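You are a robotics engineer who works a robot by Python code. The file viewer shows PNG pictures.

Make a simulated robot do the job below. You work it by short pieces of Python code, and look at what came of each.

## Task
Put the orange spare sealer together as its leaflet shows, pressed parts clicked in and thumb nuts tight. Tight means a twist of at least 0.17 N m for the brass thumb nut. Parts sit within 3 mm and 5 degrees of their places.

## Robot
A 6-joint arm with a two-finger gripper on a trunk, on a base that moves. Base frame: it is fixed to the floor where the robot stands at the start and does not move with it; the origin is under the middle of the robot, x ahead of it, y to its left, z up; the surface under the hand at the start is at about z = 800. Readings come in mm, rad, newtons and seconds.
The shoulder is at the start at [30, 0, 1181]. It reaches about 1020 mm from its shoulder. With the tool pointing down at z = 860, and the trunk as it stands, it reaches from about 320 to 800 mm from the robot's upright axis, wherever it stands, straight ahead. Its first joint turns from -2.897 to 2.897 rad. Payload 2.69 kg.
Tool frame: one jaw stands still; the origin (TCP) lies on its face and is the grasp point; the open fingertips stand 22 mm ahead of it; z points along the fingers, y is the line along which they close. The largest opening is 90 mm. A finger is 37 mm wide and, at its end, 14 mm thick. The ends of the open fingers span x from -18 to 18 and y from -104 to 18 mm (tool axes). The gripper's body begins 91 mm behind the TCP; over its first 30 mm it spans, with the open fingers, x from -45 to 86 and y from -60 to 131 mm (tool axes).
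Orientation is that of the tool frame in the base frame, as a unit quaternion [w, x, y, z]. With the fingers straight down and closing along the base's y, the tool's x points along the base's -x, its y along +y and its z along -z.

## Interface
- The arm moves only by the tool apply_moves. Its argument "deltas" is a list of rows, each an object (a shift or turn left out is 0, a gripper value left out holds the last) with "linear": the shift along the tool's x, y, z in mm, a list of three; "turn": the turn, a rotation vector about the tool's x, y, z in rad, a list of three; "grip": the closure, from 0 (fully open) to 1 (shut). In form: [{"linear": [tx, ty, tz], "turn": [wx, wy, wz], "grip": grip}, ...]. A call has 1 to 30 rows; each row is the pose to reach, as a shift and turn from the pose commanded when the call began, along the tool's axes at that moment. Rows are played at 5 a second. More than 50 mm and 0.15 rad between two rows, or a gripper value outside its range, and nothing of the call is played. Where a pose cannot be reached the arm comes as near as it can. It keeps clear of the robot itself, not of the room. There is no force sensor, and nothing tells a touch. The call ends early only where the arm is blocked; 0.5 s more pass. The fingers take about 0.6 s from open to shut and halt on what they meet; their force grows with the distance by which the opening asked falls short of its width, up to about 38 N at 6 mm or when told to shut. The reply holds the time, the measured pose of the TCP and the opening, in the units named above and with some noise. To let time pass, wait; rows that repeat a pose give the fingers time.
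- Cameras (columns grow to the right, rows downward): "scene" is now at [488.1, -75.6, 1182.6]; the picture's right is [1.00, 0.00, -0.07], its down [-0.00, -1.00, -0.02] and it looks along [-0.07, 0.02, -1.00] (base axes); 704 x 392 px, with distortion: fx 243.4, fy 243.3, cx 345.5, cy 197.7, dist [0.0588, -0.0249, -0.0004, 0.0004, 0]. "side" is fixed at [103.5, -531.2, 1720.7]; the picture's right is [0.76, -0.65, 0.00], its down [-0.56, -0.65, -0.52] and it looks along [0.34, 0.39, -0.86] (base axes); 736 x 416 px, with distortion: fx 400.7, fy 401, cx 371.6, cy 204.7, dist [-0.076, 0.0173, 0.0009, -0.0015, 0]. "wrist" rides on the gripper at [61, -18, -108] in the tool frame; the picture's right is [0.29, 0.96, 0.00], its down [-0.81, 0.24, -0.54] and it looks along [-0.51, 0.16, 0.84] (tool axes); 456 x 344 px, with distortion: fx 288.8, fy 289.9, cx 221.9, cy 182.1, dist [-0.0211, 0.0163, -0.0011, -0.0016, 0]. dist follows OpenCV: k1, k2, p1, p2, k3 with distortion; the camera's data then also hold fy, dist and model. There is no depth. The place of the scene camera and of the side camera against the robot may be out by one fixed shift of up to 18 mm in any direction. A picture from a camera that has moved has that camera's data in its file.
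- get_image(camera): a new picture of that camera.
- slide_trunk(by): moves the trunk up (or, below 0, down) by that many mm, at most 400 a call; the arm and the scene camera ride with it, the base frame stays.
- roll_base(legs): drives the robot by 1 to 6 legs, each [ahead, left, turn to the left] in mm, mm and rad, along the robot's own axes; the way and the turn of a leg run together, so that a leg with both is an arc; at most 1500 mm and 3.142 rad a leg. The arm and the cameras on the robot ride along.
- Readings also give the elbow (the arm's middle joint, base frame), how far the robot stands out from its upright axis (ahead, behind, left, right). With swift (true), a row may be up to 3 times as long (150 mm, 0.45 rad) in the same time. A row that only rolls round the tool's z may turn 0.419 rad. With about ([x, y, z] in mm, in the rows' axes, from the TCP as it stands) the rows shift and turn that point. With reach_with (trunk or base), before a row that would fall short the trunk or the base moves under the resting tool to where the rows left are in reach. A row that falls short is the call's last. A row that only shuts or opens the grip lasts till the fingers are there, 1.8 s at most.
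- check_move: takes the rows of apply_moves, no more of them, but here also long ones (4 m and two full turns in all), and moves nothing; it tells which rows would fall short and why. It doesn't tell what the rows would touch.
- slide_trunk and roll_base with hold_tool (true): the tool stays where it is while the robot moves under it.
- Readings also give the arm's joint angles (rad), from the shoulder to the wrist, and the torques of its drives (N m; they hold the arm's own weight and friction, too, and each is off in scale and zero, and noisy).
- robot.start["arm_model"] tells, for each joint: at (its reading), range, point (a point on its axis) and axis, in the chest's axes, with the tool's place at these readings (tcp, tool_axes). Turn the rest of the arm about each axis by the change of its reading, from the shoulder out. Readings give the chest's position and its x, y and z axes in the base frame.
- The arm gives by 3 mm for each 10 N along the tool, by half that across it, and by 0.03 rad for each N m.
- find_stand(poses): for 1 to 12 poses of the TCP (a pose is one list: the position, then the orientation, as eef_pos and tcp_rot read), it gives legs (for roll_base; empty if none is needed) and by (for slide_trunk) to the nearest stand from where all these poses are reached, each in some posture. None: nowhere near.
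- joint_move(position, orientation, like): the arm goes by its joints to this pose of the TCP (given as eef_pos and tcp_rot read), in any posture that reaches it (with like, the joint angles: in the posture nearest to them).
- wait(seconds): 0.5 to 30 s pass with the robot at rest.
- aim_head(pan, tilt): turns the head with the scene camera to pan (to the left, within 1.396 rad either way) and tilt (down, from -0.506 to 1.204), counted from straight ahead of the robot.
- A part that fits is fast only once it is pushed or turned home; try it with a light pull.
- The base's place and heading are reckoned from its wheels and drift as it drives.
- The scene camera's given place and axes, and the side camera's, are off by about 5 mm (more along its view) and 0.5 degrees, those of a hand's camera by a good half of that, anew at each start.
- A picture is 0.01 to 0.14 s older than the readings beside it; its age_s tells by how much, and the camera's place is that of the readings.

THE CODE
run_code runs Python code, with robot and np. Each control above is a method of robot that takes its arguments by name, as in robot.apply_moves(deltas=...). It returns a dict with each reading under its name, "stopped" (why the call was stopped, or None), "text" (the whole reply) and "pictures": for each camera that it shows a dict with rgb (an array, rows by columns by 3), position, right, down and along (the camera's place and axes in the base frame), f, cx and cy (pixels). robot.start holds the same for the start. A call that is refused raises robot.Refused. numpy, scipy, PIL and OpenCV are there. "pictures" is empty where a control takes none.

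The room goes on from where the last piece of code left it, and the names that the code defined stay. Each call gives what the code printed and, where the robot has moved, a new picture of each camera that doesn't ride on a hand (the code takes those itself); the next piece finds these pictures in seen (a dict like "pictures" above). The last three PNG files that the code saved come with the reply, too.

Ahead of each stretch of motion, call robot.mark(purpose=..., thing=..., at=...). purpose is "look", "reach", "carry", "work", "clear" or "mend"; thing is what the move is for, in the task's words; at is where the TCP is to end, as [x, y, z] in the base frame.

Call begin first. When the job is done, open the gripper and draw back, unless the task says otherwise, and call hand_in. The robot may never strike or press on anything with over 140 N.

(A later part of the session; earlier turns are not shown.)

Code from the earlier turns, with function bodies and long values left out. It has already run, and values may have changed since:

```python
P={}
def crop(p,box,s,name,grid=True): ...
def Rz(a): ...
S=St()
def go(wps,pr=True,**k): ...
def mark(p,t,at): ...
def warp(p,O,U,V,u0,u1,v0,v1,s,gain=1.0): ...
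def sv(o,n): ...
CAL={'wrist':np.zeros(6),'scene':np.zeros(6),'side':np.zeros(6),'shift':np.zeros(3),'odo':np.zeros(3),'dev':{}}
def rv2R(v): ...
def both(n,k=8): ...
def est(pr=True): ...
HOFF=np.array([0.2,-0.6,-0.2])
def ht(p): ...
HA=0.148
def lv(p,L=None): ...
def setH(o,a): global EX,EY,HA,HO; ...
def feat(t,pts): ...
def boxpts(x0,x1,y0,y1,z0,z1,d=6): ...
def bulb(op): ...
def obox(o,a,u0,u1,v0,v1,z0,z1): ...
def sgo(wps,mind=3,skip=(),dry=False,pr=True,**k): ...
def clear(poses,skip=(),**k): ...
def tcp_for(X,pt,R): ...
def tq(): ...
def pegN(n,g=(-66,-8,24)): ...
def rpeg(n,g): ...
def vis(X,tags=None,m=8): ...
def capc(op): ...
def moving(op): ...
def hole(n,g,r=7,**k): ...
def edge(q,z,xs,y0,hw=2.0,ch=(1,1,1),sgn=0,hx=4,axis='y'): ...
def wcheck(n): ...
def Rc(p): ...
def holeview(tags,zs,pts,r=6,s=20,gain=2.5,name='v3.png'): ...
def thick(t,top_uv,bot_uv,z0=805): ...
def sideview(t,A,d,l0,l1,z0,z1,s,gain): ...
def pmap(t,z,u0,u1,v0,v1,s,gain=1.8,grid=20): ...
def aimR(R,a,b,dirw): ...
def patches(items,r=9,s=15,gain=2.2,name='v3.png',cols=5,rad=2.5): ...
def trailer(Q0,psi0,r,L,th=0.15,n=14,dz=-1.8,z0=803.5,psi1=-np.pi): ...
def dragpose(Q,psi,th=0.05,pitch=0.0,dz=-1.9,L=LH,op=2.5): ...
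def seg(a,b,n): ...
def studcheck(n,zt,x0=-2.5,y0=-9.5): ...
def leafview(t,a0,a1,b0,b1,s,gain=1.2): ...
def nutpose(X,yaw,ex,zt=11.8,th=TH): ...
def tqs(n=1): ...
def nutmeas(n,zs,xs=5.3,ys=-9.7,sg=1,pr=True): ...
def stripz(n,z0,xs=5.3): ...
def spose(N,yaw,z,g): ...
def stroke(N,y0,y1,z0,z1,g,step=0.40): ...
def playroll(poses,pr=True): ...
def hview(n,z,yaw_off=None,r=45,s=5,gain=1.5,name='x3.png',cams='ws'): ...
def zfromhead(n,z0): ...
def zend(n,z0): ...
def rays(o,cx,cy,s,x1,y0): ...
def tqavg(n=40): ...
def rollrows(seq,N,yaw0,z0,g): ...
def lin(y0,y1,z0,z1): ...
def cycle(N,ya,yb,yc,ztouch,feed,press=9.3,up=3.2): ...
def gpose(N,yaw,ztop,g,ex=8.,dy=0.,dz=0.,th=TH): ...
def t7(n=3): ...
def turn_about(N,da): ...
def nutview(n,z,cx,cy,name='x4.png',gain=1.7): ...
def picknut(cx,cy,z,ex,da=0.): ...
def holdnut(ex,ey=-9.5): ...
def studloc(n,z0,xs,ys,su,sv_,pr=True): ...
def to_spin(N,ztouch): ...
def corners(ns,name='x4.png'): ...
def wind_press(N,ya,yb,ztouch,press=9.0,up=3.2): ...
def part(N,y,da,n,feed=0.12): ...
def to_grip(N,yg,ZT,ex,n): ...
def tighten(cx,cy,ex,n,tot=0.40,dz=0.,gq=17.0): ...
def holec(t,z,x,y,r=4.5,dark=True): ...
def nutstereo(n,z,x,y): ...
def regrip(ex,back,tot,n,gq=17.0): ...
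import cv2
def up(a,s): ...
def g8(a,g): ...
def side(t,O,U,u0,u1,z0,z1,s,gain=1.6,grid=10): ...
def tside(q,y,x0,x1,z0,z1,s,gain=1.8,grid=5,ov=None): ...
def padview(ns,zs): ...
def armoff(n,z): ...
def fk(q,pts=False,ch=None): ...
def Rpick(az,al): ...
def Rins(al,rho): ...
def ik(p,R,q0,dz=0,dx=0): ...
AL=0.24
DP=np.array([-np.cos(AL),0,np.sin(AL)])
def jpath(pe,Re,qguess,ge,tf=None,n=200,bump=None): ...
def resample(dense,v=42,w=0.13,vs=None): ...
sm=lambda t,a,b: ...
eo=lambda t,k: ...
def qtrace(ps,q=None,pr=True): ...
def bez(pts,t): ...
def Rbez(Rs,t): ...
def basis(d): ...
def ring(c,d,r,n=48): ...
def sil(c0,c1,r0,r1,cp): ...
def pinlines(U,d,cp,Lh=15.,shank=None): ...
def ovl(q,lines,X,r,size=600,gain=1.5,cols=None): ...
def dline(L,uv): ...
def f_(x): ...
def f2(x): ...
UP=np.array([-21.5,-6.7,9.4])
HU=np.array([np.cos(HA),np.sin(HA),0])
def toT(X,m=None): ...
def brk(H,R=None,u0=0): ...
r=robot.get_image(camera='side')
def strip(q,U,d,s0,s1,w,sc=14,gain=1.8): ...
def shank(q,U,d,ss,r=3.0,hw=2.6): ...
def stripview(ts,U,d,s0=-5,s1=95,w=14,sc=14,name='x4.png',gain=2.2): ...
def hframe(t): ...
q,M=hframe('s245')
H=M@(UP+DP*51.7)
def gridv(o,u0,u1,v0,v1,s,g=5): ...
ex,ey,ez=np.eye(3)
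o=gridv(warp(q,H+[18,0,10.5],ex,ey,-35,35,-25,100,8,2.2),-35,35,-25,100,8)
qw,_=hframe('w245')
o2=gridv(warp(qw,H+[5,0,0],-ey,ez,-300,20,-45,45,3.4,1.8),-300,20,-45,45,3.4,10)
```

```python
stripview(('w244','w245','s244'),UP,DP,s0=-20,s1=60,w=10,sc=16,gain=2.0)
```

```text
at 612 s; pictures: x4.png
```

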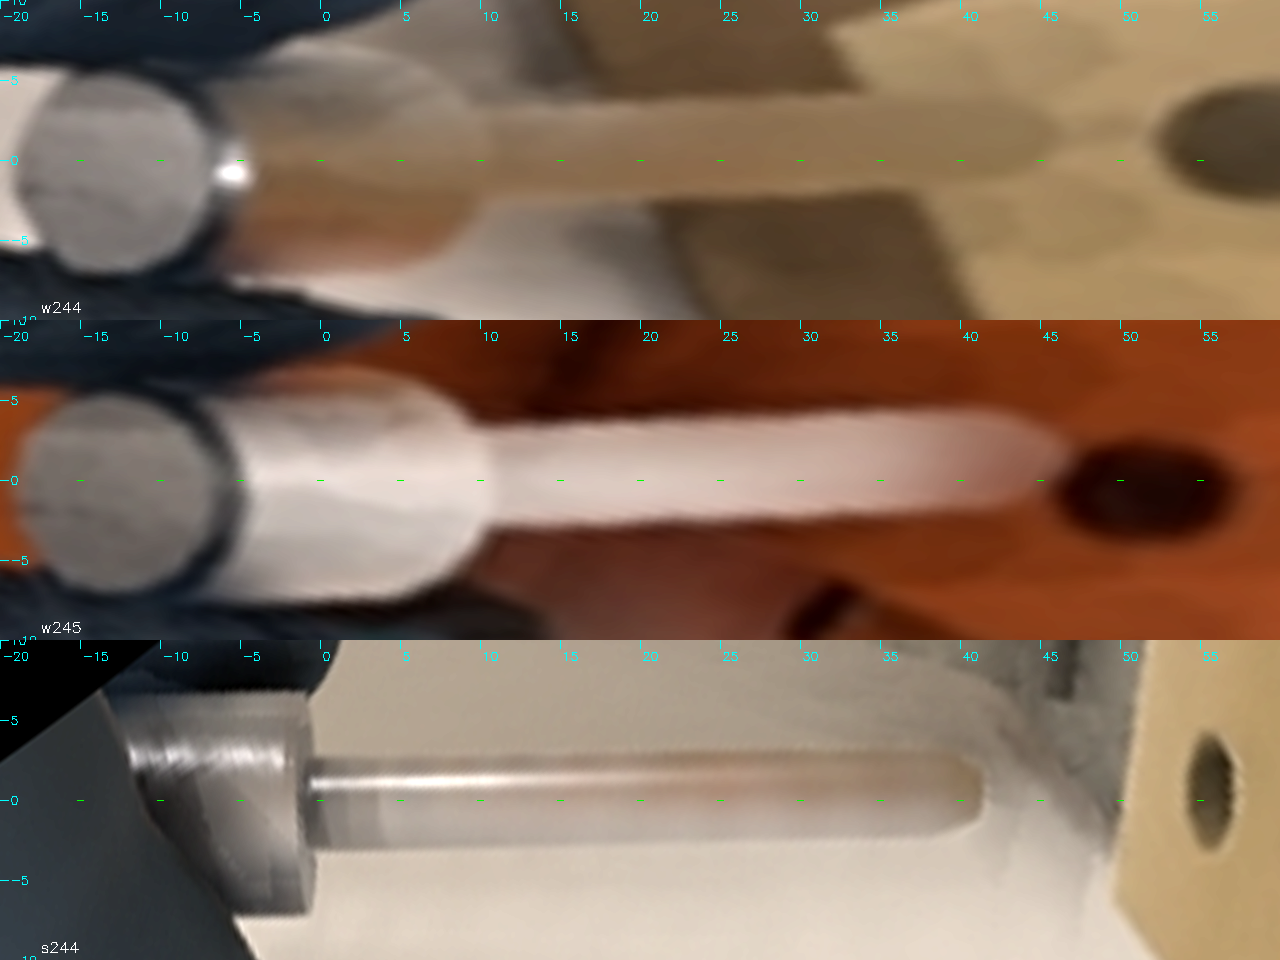

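```python
EP=np.array([np.sin(AL),0,np.cos(AL)]); EY=np.array([0,1.,0])
D2=DP-0.037*EY+0.012*EP; D2/=np.linalg.norm(D2); U2=UP+[0,0.2,0]; TIP2=U2+42*D2
w=np.cross(S.R@D2,HU); Rn=rv2R(w)@S.R; print(w,Rn@D2,HU)
tipw=S.p+S.R@TIP2+S.R@(2.15*EY+1.66*EP)+HU*6.8
pn=tipw-Rn@TIP2; print(pn-S.p)
mark('carry','hinge pin',pn)
go([(pn,Rn,None,3.5)],ease=False); est(); both(246,12); print(S.last['joint torques'])
def holeoff(n,s):
    out=[]
    for t,ss in(('w%d'%n,[14,18,22,26,30]),('s%d'%n,[4,8,14,20,26,32])):
        e,nn=shank(ht(P[t]),U2,D2,ss); c=e.mean(1); print(t,'n',nn,'world',S.R@nn,'centres',c,'fit',np.polyfit(ss,c,1).round(4).tolist())
holeoff(246,45)
stripview(('w246','s246'),U2,D2,s0=10,s1=90,w=13,sc=17)
```

```text
[ 0.   -0.03  0.03] [ 0.99  0.13 -0.  ] [0.99 0.13 0.  ]
[ 6.32  1.76 -2.29]
t 612.5 pos [239.8   8.3 896.2] err [-2.1  -1.23 -0.96] rerr [0.003, 0.002, -0.005] open 11.8 stop None 
  q [-0.236, 1.152, 0.0, 2.412, 2.539, 0.855, -2.512] tq [-1.27, -21.9, 0.11, 2.65, -0.24, 0.87, 0.05]
hand [239.65   7.76 897.09] - cmd [-2.25 -1.77 -0.07] cam-eef [-0.42 -1.55  2.55] rot mrad [ 1.39  0.66 -4.2 ]
[-1.27, -21.9, 0.11, 2.65, -0.24, 0.87, 0.05]
w246 n [ 0.07 -0.99  0.12] world [ 0.11 -0.81 -0.58] centres [-0.03 -0.04  0.06 -0.   -0.1 ] fit [-0.0025, 0.0335]
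s246 n [-0.12 -0.81 -0.57] world [ 0.13 -0.98  0.15] centres [0.98 0.98 0.95 0.94 0.94 0.96] fit [-0.001, 0.977]
at 613 s; pictures: scene, side, x4.png
```

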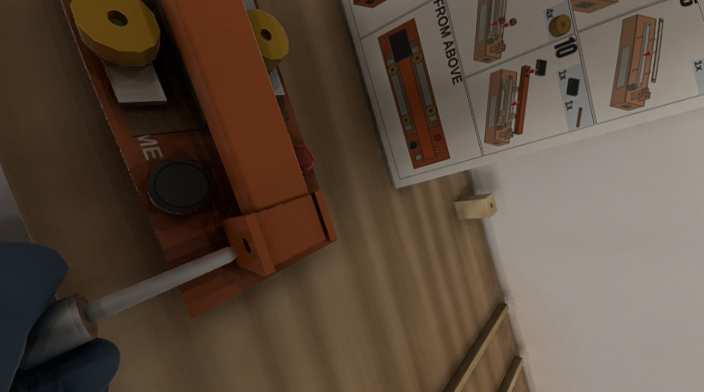

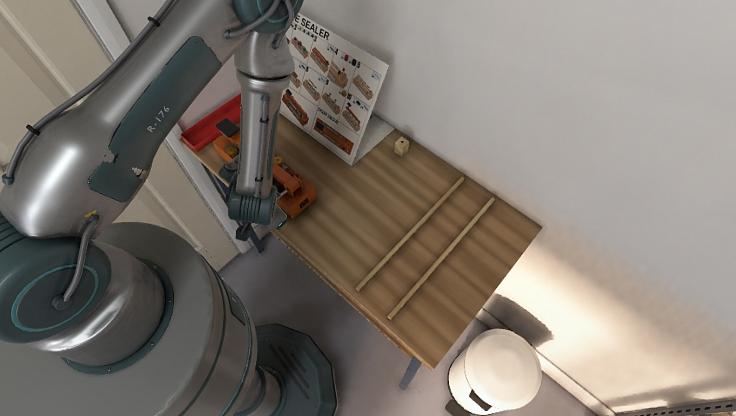

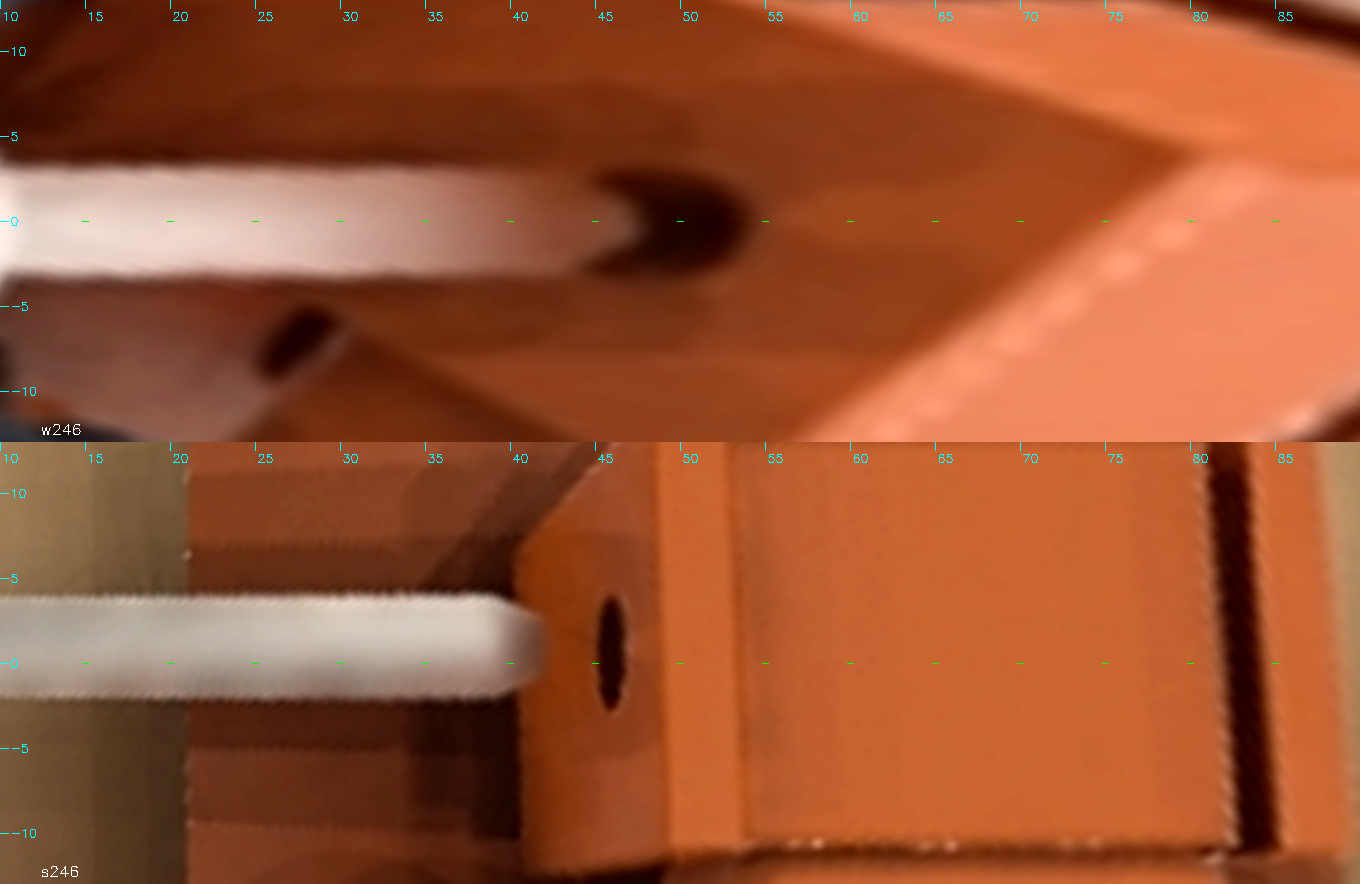

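```python
off=S.R@(0.2*EY+0.5*EP); PIN0=S.p+off     # tip 3.9 mm before the bracket here
mark('work','hinge pin',PIN0+HU*45.9)
go([(PIN0+HU*2,S.R,None,2.5),(PIN0+HU*15,S.R,None,3)],ease=False,blend=0.5); est(); both(247,10); print(S.op,S.last['joint torques'])
def pinchk(n,ss=(4,8,14,20)):
    e,nn=shank(ht(P['s%d'%n]),U2,D2,list(ss)); c=e.mean(1); print('head centres',c)
    stripview(('w%d'%n,'s%d'%n),U2,D2,s0=-15,s1=75,w=14,sc=15)
pinchk(247)
```

```text
t 614.0 pos [254.1  10.4 897.2] err [-2.61 -1.55  0.39] rerr [0.003, 0.002, -0.005] open 11.8 stop None 
  q [-0.23, 1.14, 0.0, 2.379, 2.512, 0.817, -2.477] tq [-0.85, -23.12, 0.56, 2.25, -0.21, 0.91, -0.04]
hand [253.64  10.52 897.15] - cmd [-3.07 -1.43  0.34] cam-eef [-1.31  0.34 -0.15] rot mrad [ 1.54  0.8  -4.5 ]
11.8 [-0.85, -23.12, 0.56, 2.25, -0.21, 0.91, -0.04]
head centres [1.02 1.01 1.   0.98]
at 614 s; pictures: scene, side, x4.png
```

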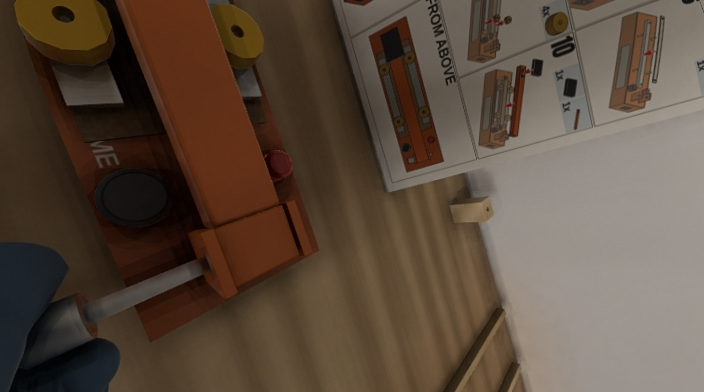

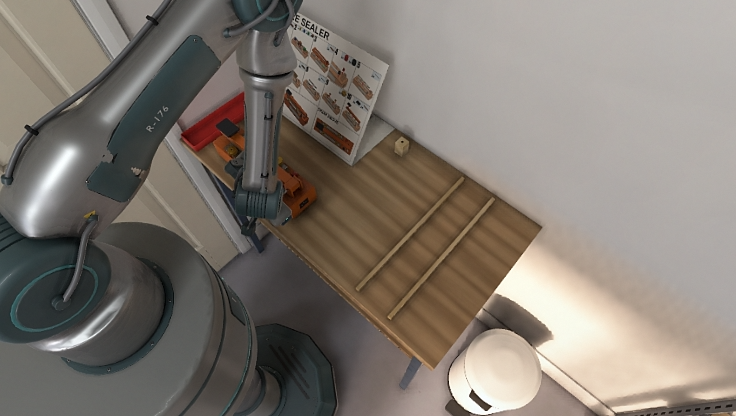

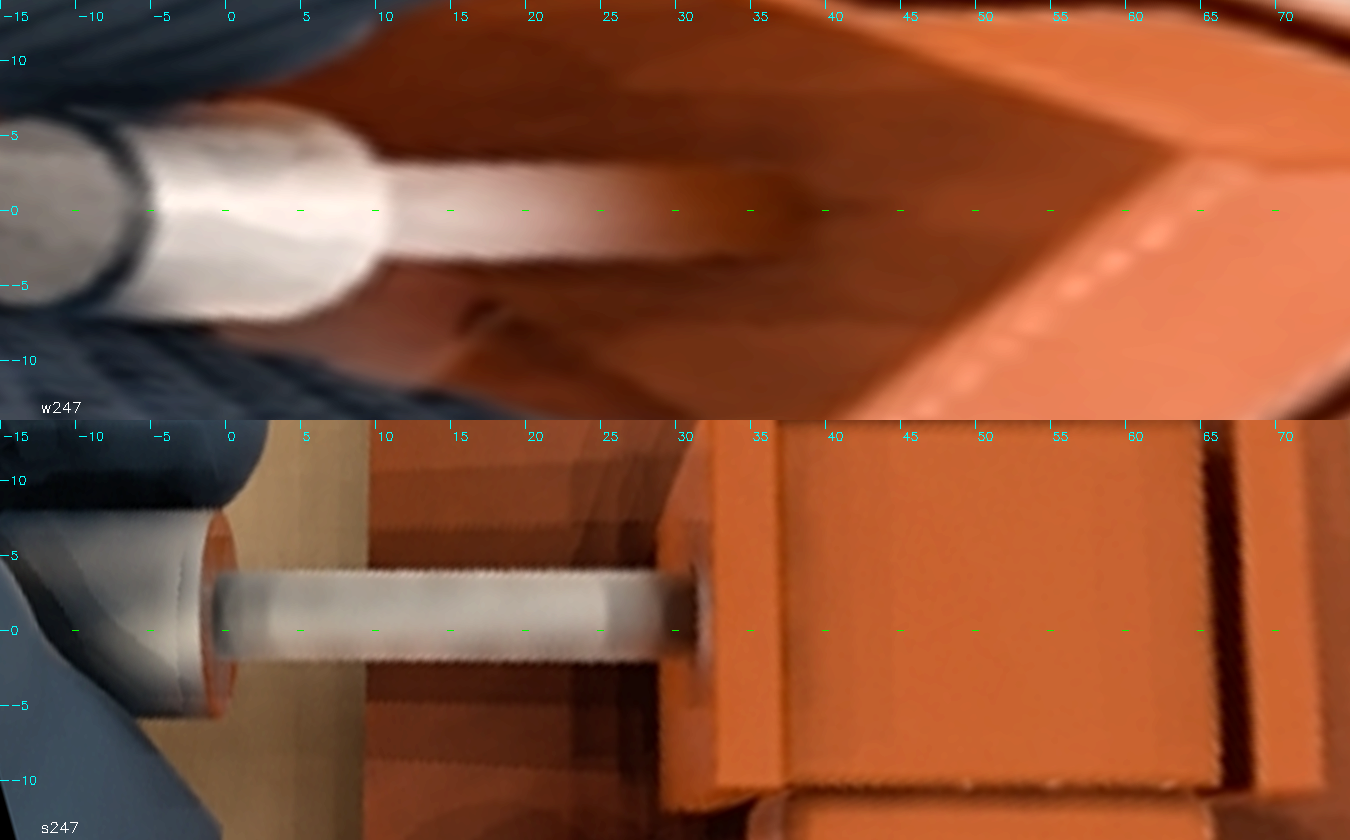

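```python
go([(PIN0+HU*42.5,S.R,None,4.5)],ease=False); est(); both(248,10); print(S.op,S.last['joint torques'])
stripview(('w248','s248'),U2,D2,s0=-20,s1=60,w=16,sc=14)
```

```text
t 615.7 pos [283.2  13.  896.7] err [-0.76 -2.63 -0.11] rerr [0.003, 0.001, -0.003] open 11.8 stop None 
  q [-0.22, 1.121, 0.0, 2.316, 2.454, 0.75, -2.41] tq [-0.71, -22.76, 0.61, 1.1, -0.2, 0.77, 0.11]
hand [282.64  13.27 896.69] - cmd [-1.32 -2.36 -0.12] cam-eef [-1.61  0.76 -0.04] rot mrad [ 2.29  2.62 -2.21]
11.8 [-0.71, -22.76, 0.61, 1.1, -0.2, 0.77, 0.11]
at 616 s; pictures: scene, side, x4.png
```

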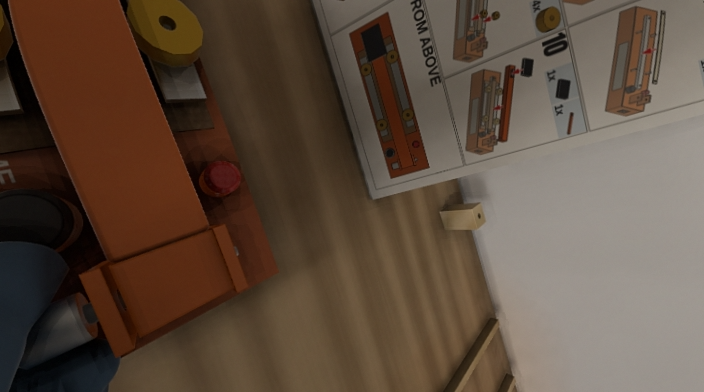

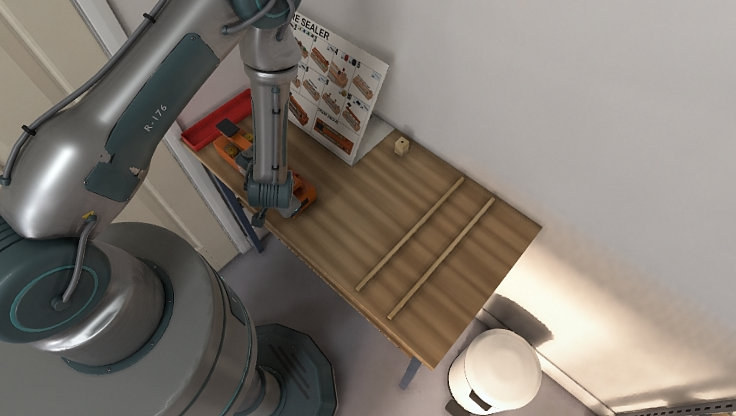

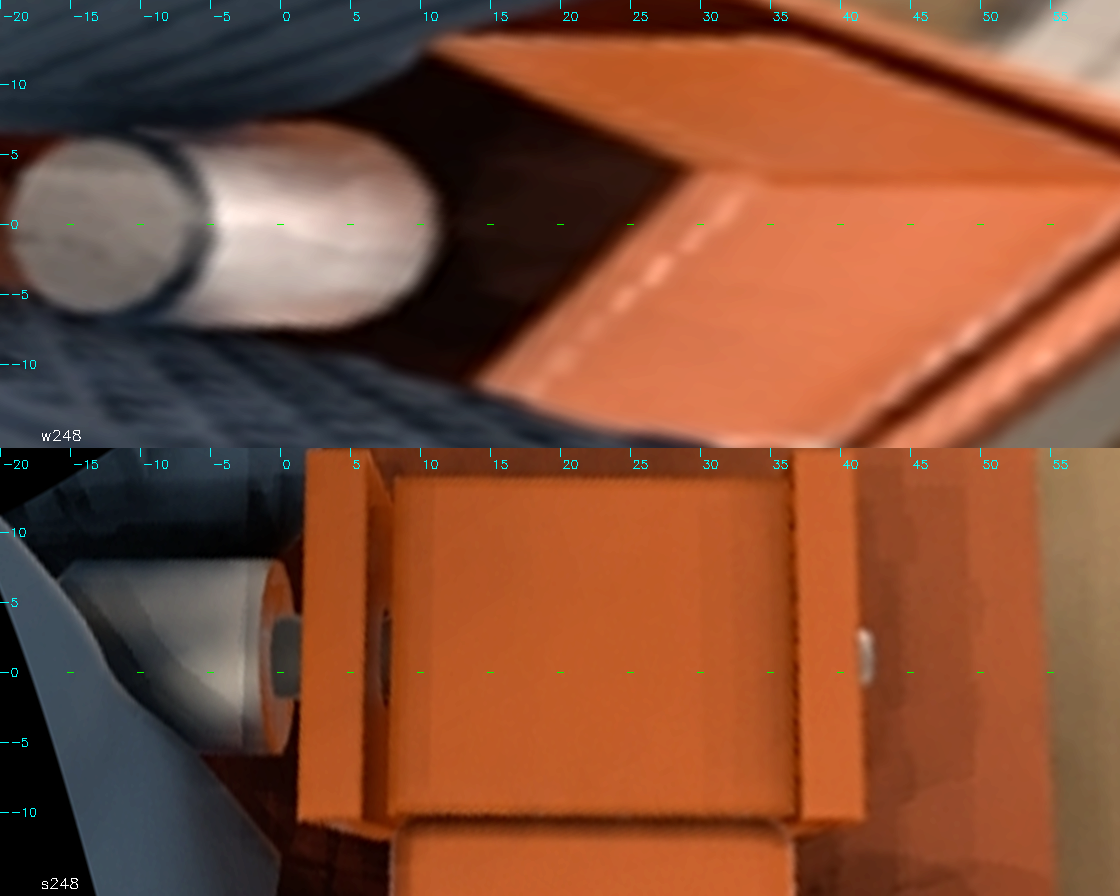

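```python
go([(PIN0+HU*48.8,S.R,None,2.2)],ease=False); est(); both(249,10); print(S.op,S.last['joint torques'])
stripview(('w249','s249'),U2,D2,s0=-20,s1=60,w=16,sc=14)
```

```text
t 616.5 pos [284.4  14.1 895.7] err [-5.8  -2.37 -1.11] rerr [0.0, 0.003, -0.003] open 11.8 stop None 
  q [-0.222, 1.117, 0.0, 2.304, 2.443, 0.737, -2.393] tq [0.62, -25.3, 0.37, -2.82, 0.48, 1.92, 0.08]
hand [284.71  14.14 896.33] - cmd [-5.5  -2.33 -0.48] cam-eef [0.88 0.12 1.79] rot mrad [-0.03  3.95 -3.23]
11.8 [0.62, -25.3, 0.37, -2.82, 0.48, 1.92, 0.08]
at 617 s; pictures: scene, side, x4.png
```

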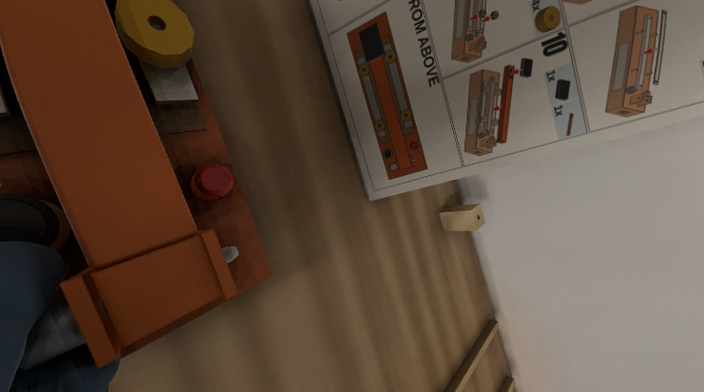

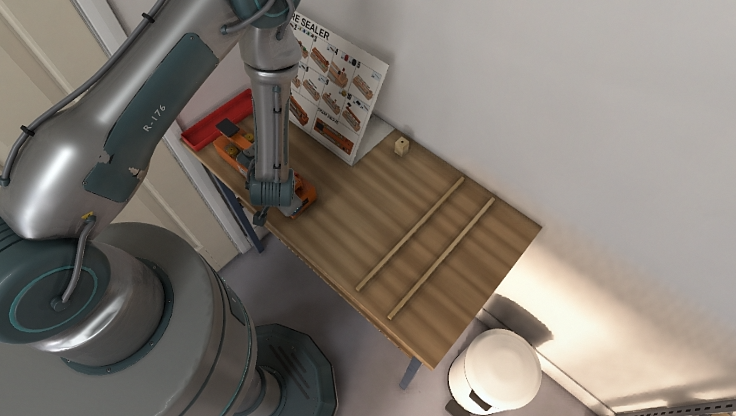

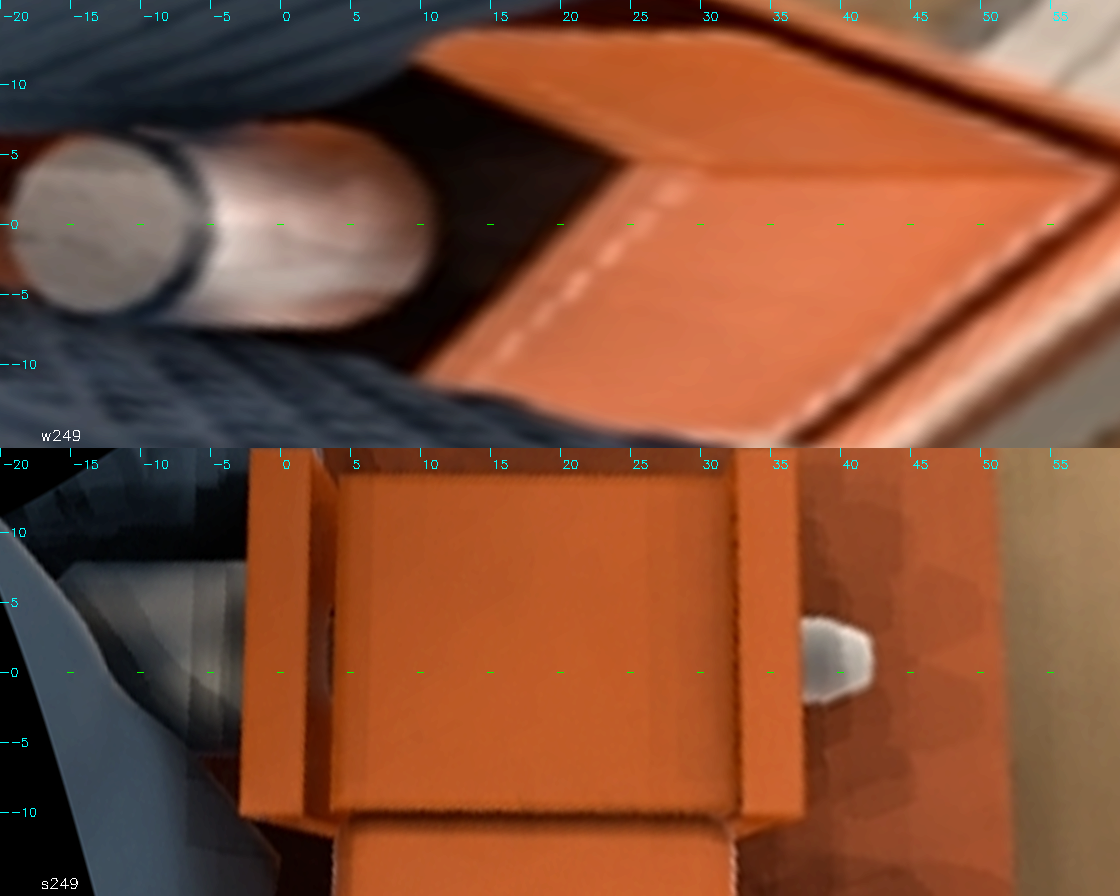

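```python
def gap(n):
    q=ht(P['s%d'%n]); o,nn=strip(q,U2,D2,-10,50,16,10,1.0); g=o.astype(float)
    c=g[120:180,:,0].mean(0)-g[120:180,:,2].mean(0); d=np.convolve(np.gradient(c),np.ones(3)/3,'same')
    i=np.argmax(d[:150]); j=400+np.argmin(d[400:560])
    c2=g[140:160,:,2].mean(0); d2=np.convolve(np.gradient(c2),np.ones(3)/3,'same'); k=490+np.argmin(d2[490:560])
    print(n,'near bracket edge %.1f far edge %.1f tip %.1f -> out %.1f'%(i/10-10,j/10-10,k/10-10,(k-j)/10))
go([(PIN0+HU*52.0,S.R,None,2.2)],ease=False); est(); both(250,8); print(S.op,S.last['joint torques'])
gap(249); gap(250)
go([(PIN0+HU*41.0,S.R,None,3.7)],ease=False); est(); both(251,8); print(S.op,S.last['joint torques'])
gap(251)
stripview(('s250','s251'),U2,D2,s0=-20,s1=60,w=16,sc=14)
```

```text
t 617.4 pos [286.5  14.5 897.4] err [-6.88 -2.4   0.59] rerr [-0.002, 0.005, -0.004] open 11.8 stop None 
  q [-0.22, 1.115, 0.0, 2.297, 2.436, 0.726, -2.381] tq [0.66, -26.77, 0.61, -5.44, 0.97, 2.44, 0.02]
hand [286.95  14.15 897.53] - cmd [-6.43 -2.75  0.73] cam-eef [ 1.29 -0.99  0.38] rot mrad [ 0.97  4.99 -4.33]
11.8 [0.66, -26.77, 0.61, -5.44, 0.97, 2.44, 0.02]
249 near bracket edge -2.6 far edge 37.2 tip 42.3 -> out 5.1
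250 near bracket edge -2.9 far edge 36.9 tip 42.0 -> out 5.1
t 618.3 pos [280.   13.7 896.6] err [-2.47 -1.73 -0.21] rerr [0.003, -0.0, -0.005] open 11.8 stop None 
  q [-0.223, 1.122, 0.0, 2.32, 2.463, 0.756, -2.416] tq [-0.51, -22.44, 0.78, 1.08, -0.27, 0.86, 0.02]
hand [280.2   13.6  896.71] - cmd [-2.27 -1.83 -0.1 ] cam-eef [ 0.58 -0.3   0.31] rot mrad [ 1.23 -0.23 -4.72]
11.8 [-0.51, -22.44, 0.78, 1.08, -0.27, 0.86, 0.02]
251 near bracket edge 4.9 far edge 39.8 tip 44.8 -> out 5.0
at 618 s; pictures: scene, side, x4.png
```

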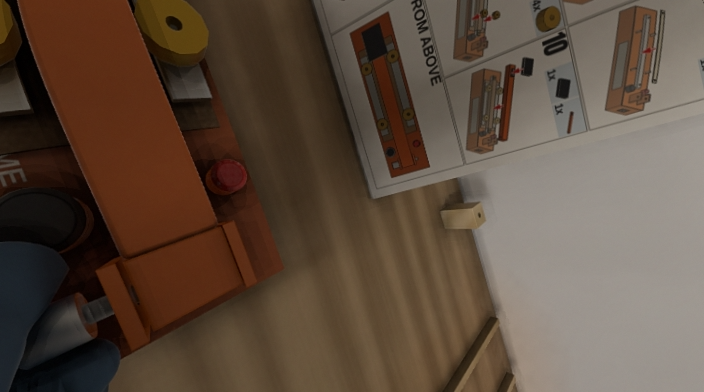

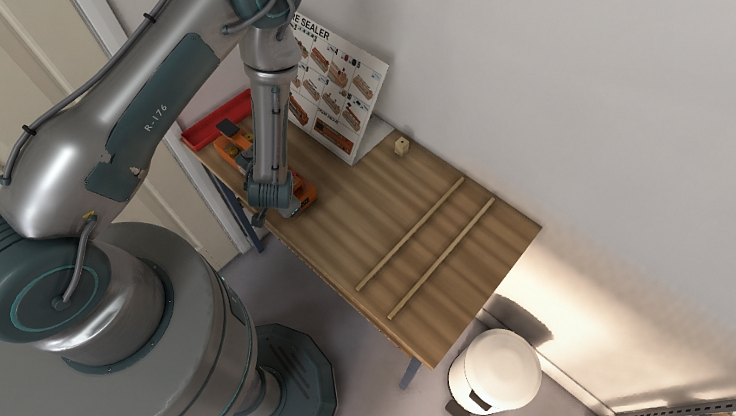

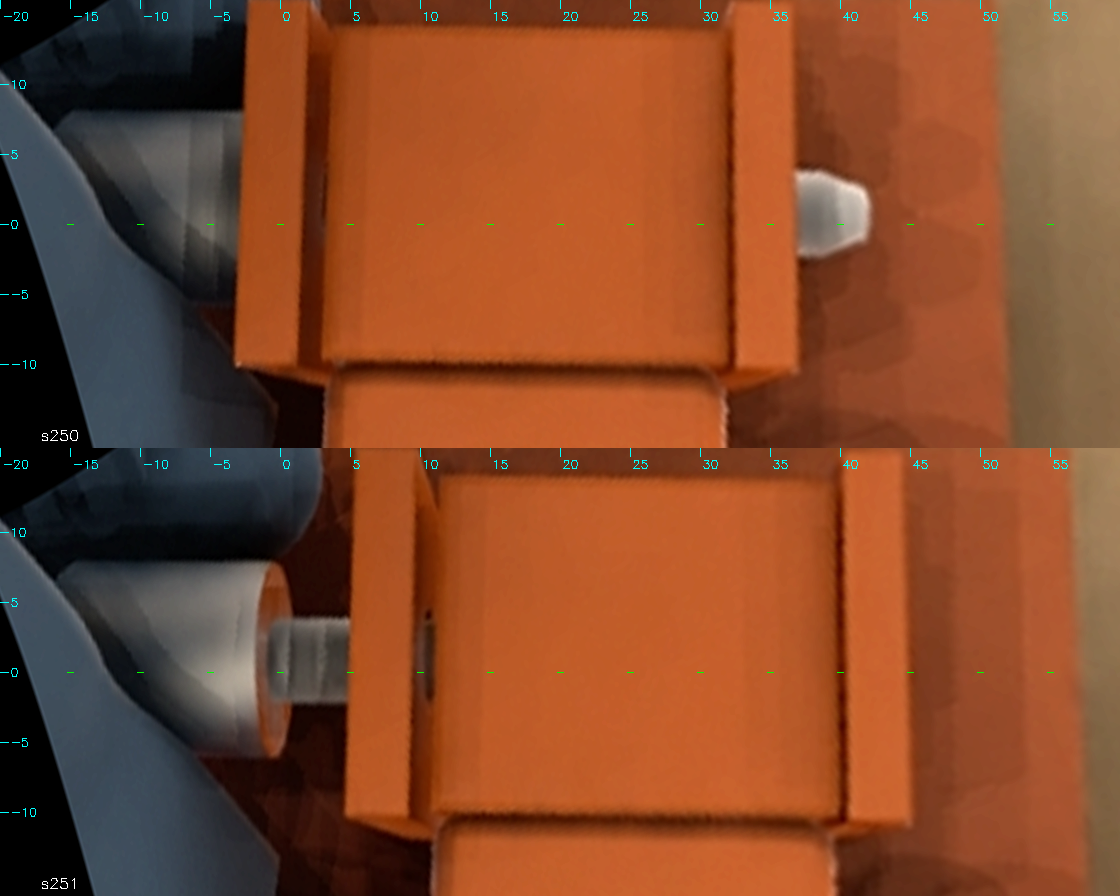

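```python
def gap(n):
    q=ht(P['s%d'%n]); o,nn=strip(q,U2,D2,-10,50,16,10,1.0); g=o.astype(float)
    c=g[120:180,:,0].mean(0)-g[120:180,:,2].mean(0); d=np.convolve(np.gradient(c),np.ones(3)/3,'same')
    c=g[200:240,:,0].mean(0); d=np.convolve(np.gradient(c),np.ones(3)/3,'same'); j=450+np.argmin(d[450:590])
    c2=g[140:160,:,2].mean(0); d2=np.convolve(np.gradient(c2),np.ones(3)/3,'same'); k=490+np.argmin(d2[490:540])
    print(n,'far edge %.1f tip %.1f -> out %.1f (home 5.1)'%(j/10-10,k/10-10,(k-j)/10))
mark('mend','hinge pin',PIN0+HU*48.3)
go([(PIN0+HU*46.8,S.R,None,3)],ease=False); est(); both(252,8); print(S.op,S.last['joint torques']); gap(252)
stripview(('s251','s252'),U2,D2,s0=-20,s1=60,w=16,sc=14)
```

```text
t 619.1 pos [285.9  13.6 896.1] err [-2.32 -2.61 -0.71] rerr [0.003, -0.001, -0.003] open 11.8 stop None 
  q [-0.222, 1.119, 0.0, 2.304, 2.449, 0.742, -2.398] tq [-0.54, -22.79, 0.87, 1.17, -0.31, 1.02, -0.13]
hand [285.83  13.61 896.54] - cmd [-2.4  -2.59 -0.27] cam-eef [-0.21  0.03  1.26] rot mrad [ 3.67 -0.   -5.24]
11.8 [-0.54, -22.79, 0.87, 1.17, -0.31, 1.02, -0.13]
252 far edge 38.1 tip 42.1 -> out 4.0 (home 5.1)
at 619 s; pictures: scene, side, x4.png
```

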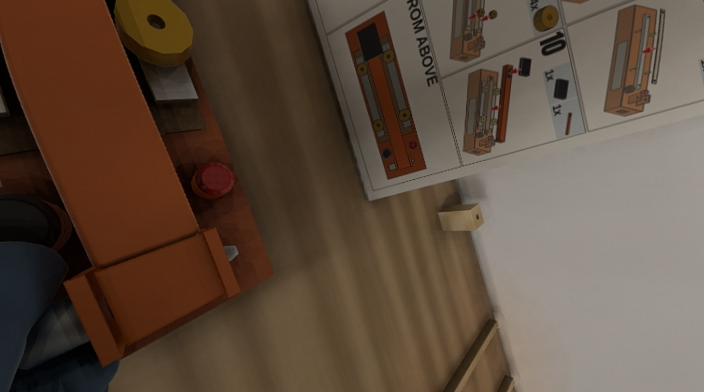

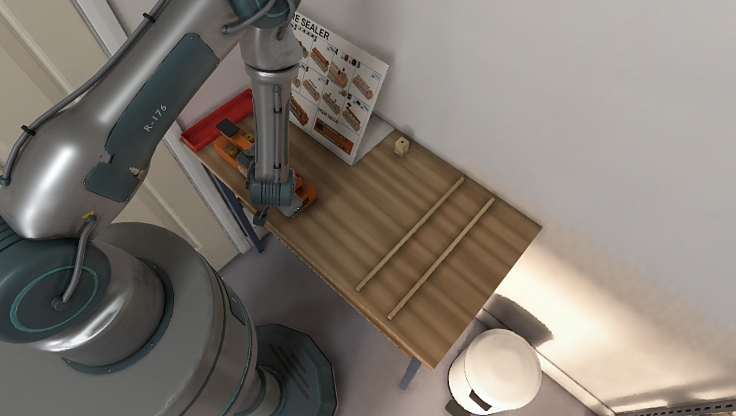

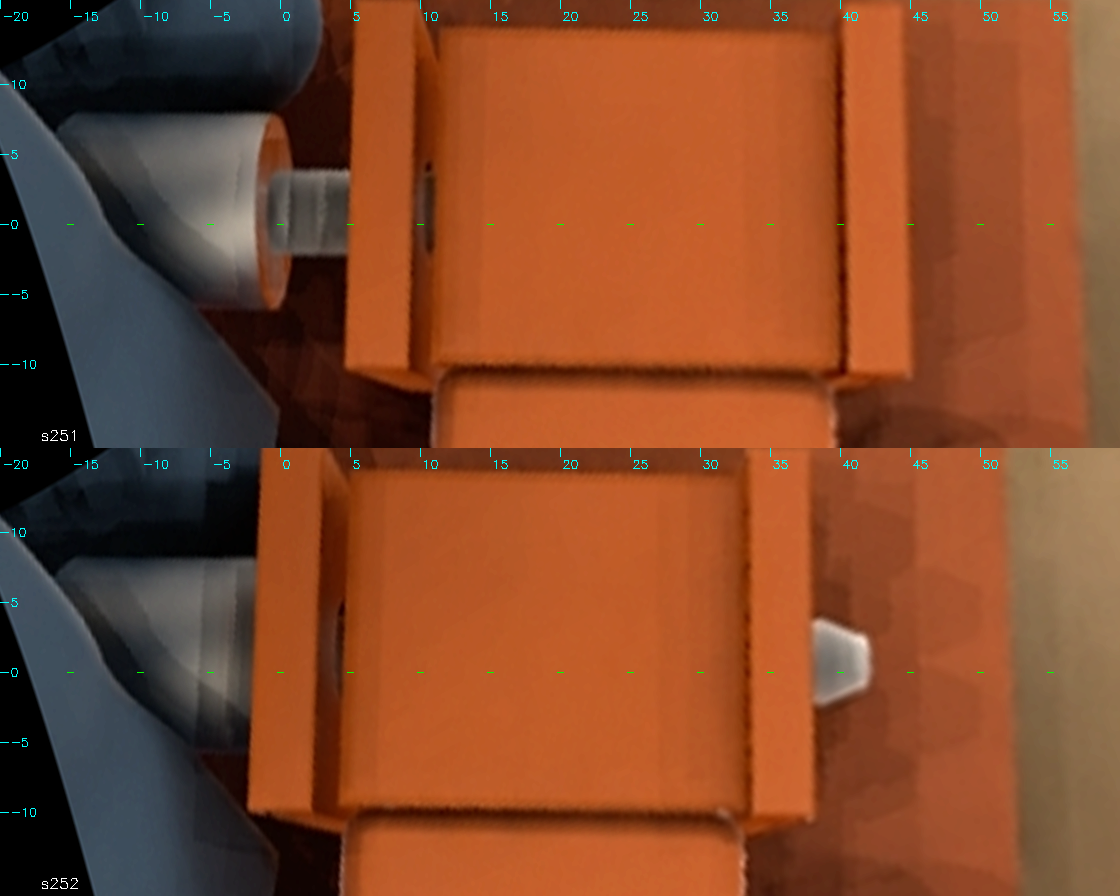

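```python
go([(PIN0+HU*52.0,S.R,None,2.6)],ease=False); est(); both(253,8); print(S.op,S.last['joint torques']); gap(253)
go([(PIN0+HU*46.6,S.R,None,2.7)],ease=False); est(); both(254,8); print(S.op,S.last['joint torques']); gap(254)
stripview(('s253','s254'),U2,D2,s0=-20,s1=60,w=16,sc=14)
```

```text
t 619.8 pos [288.3  14.2 896.9] err [-5.08 -2.7   0.09] rerr [0.002, 0.004, -0.004] open 11.8 stop None 
  q [-0.22, 1.117, 0.0, 2.297, 2.436, 0.73, -2.384] tq [0.39, -26.75, -0.05, -3.96, 0.6, 2.24, 0.04]
hand [287.74  14.14 896.98] - cmd [-5.63 -2.76  0.18] cam-eef [-1.59 -0.17  0.24] rot mrad [ 1.06  4.24 -5.53]
11.8 [0.39, -26.75, -0.05, -3.96, 0.6, 2.24, 0.04]
253 far edge 37.0 tip 42.0 -> out 5.0 (home 5.1)
t 620.7 pos [286.9  14.6 896.8] err [-1.12 -1.58 -0.01] rerr [0.003, -0.001, -0.003] open 11.8 stop None 
  q [-0.222, 1.119, 0.0, 2.306, 2.449, 0.742, -2.398] tq [-1.43, -22.22, 0.19, 1.55, -0.18, 0.98, -0.01]
hand [286.88  14.36 896.77] - cmd [-1.14 -1.82 -0.04] cam-eef [-0.05 -0.69 -0.09] rot mrad [ 1.36 -0.14 -4.6 ]
11.8 [-1.43, -22.22, 0.19, 1.55, -0.18, 0.98, -0.01]
254 far edge 37.7 tip 42.0 -> out 4.3 (home 5.1)
at 621 s; pictures: scene, side, x4.png
```

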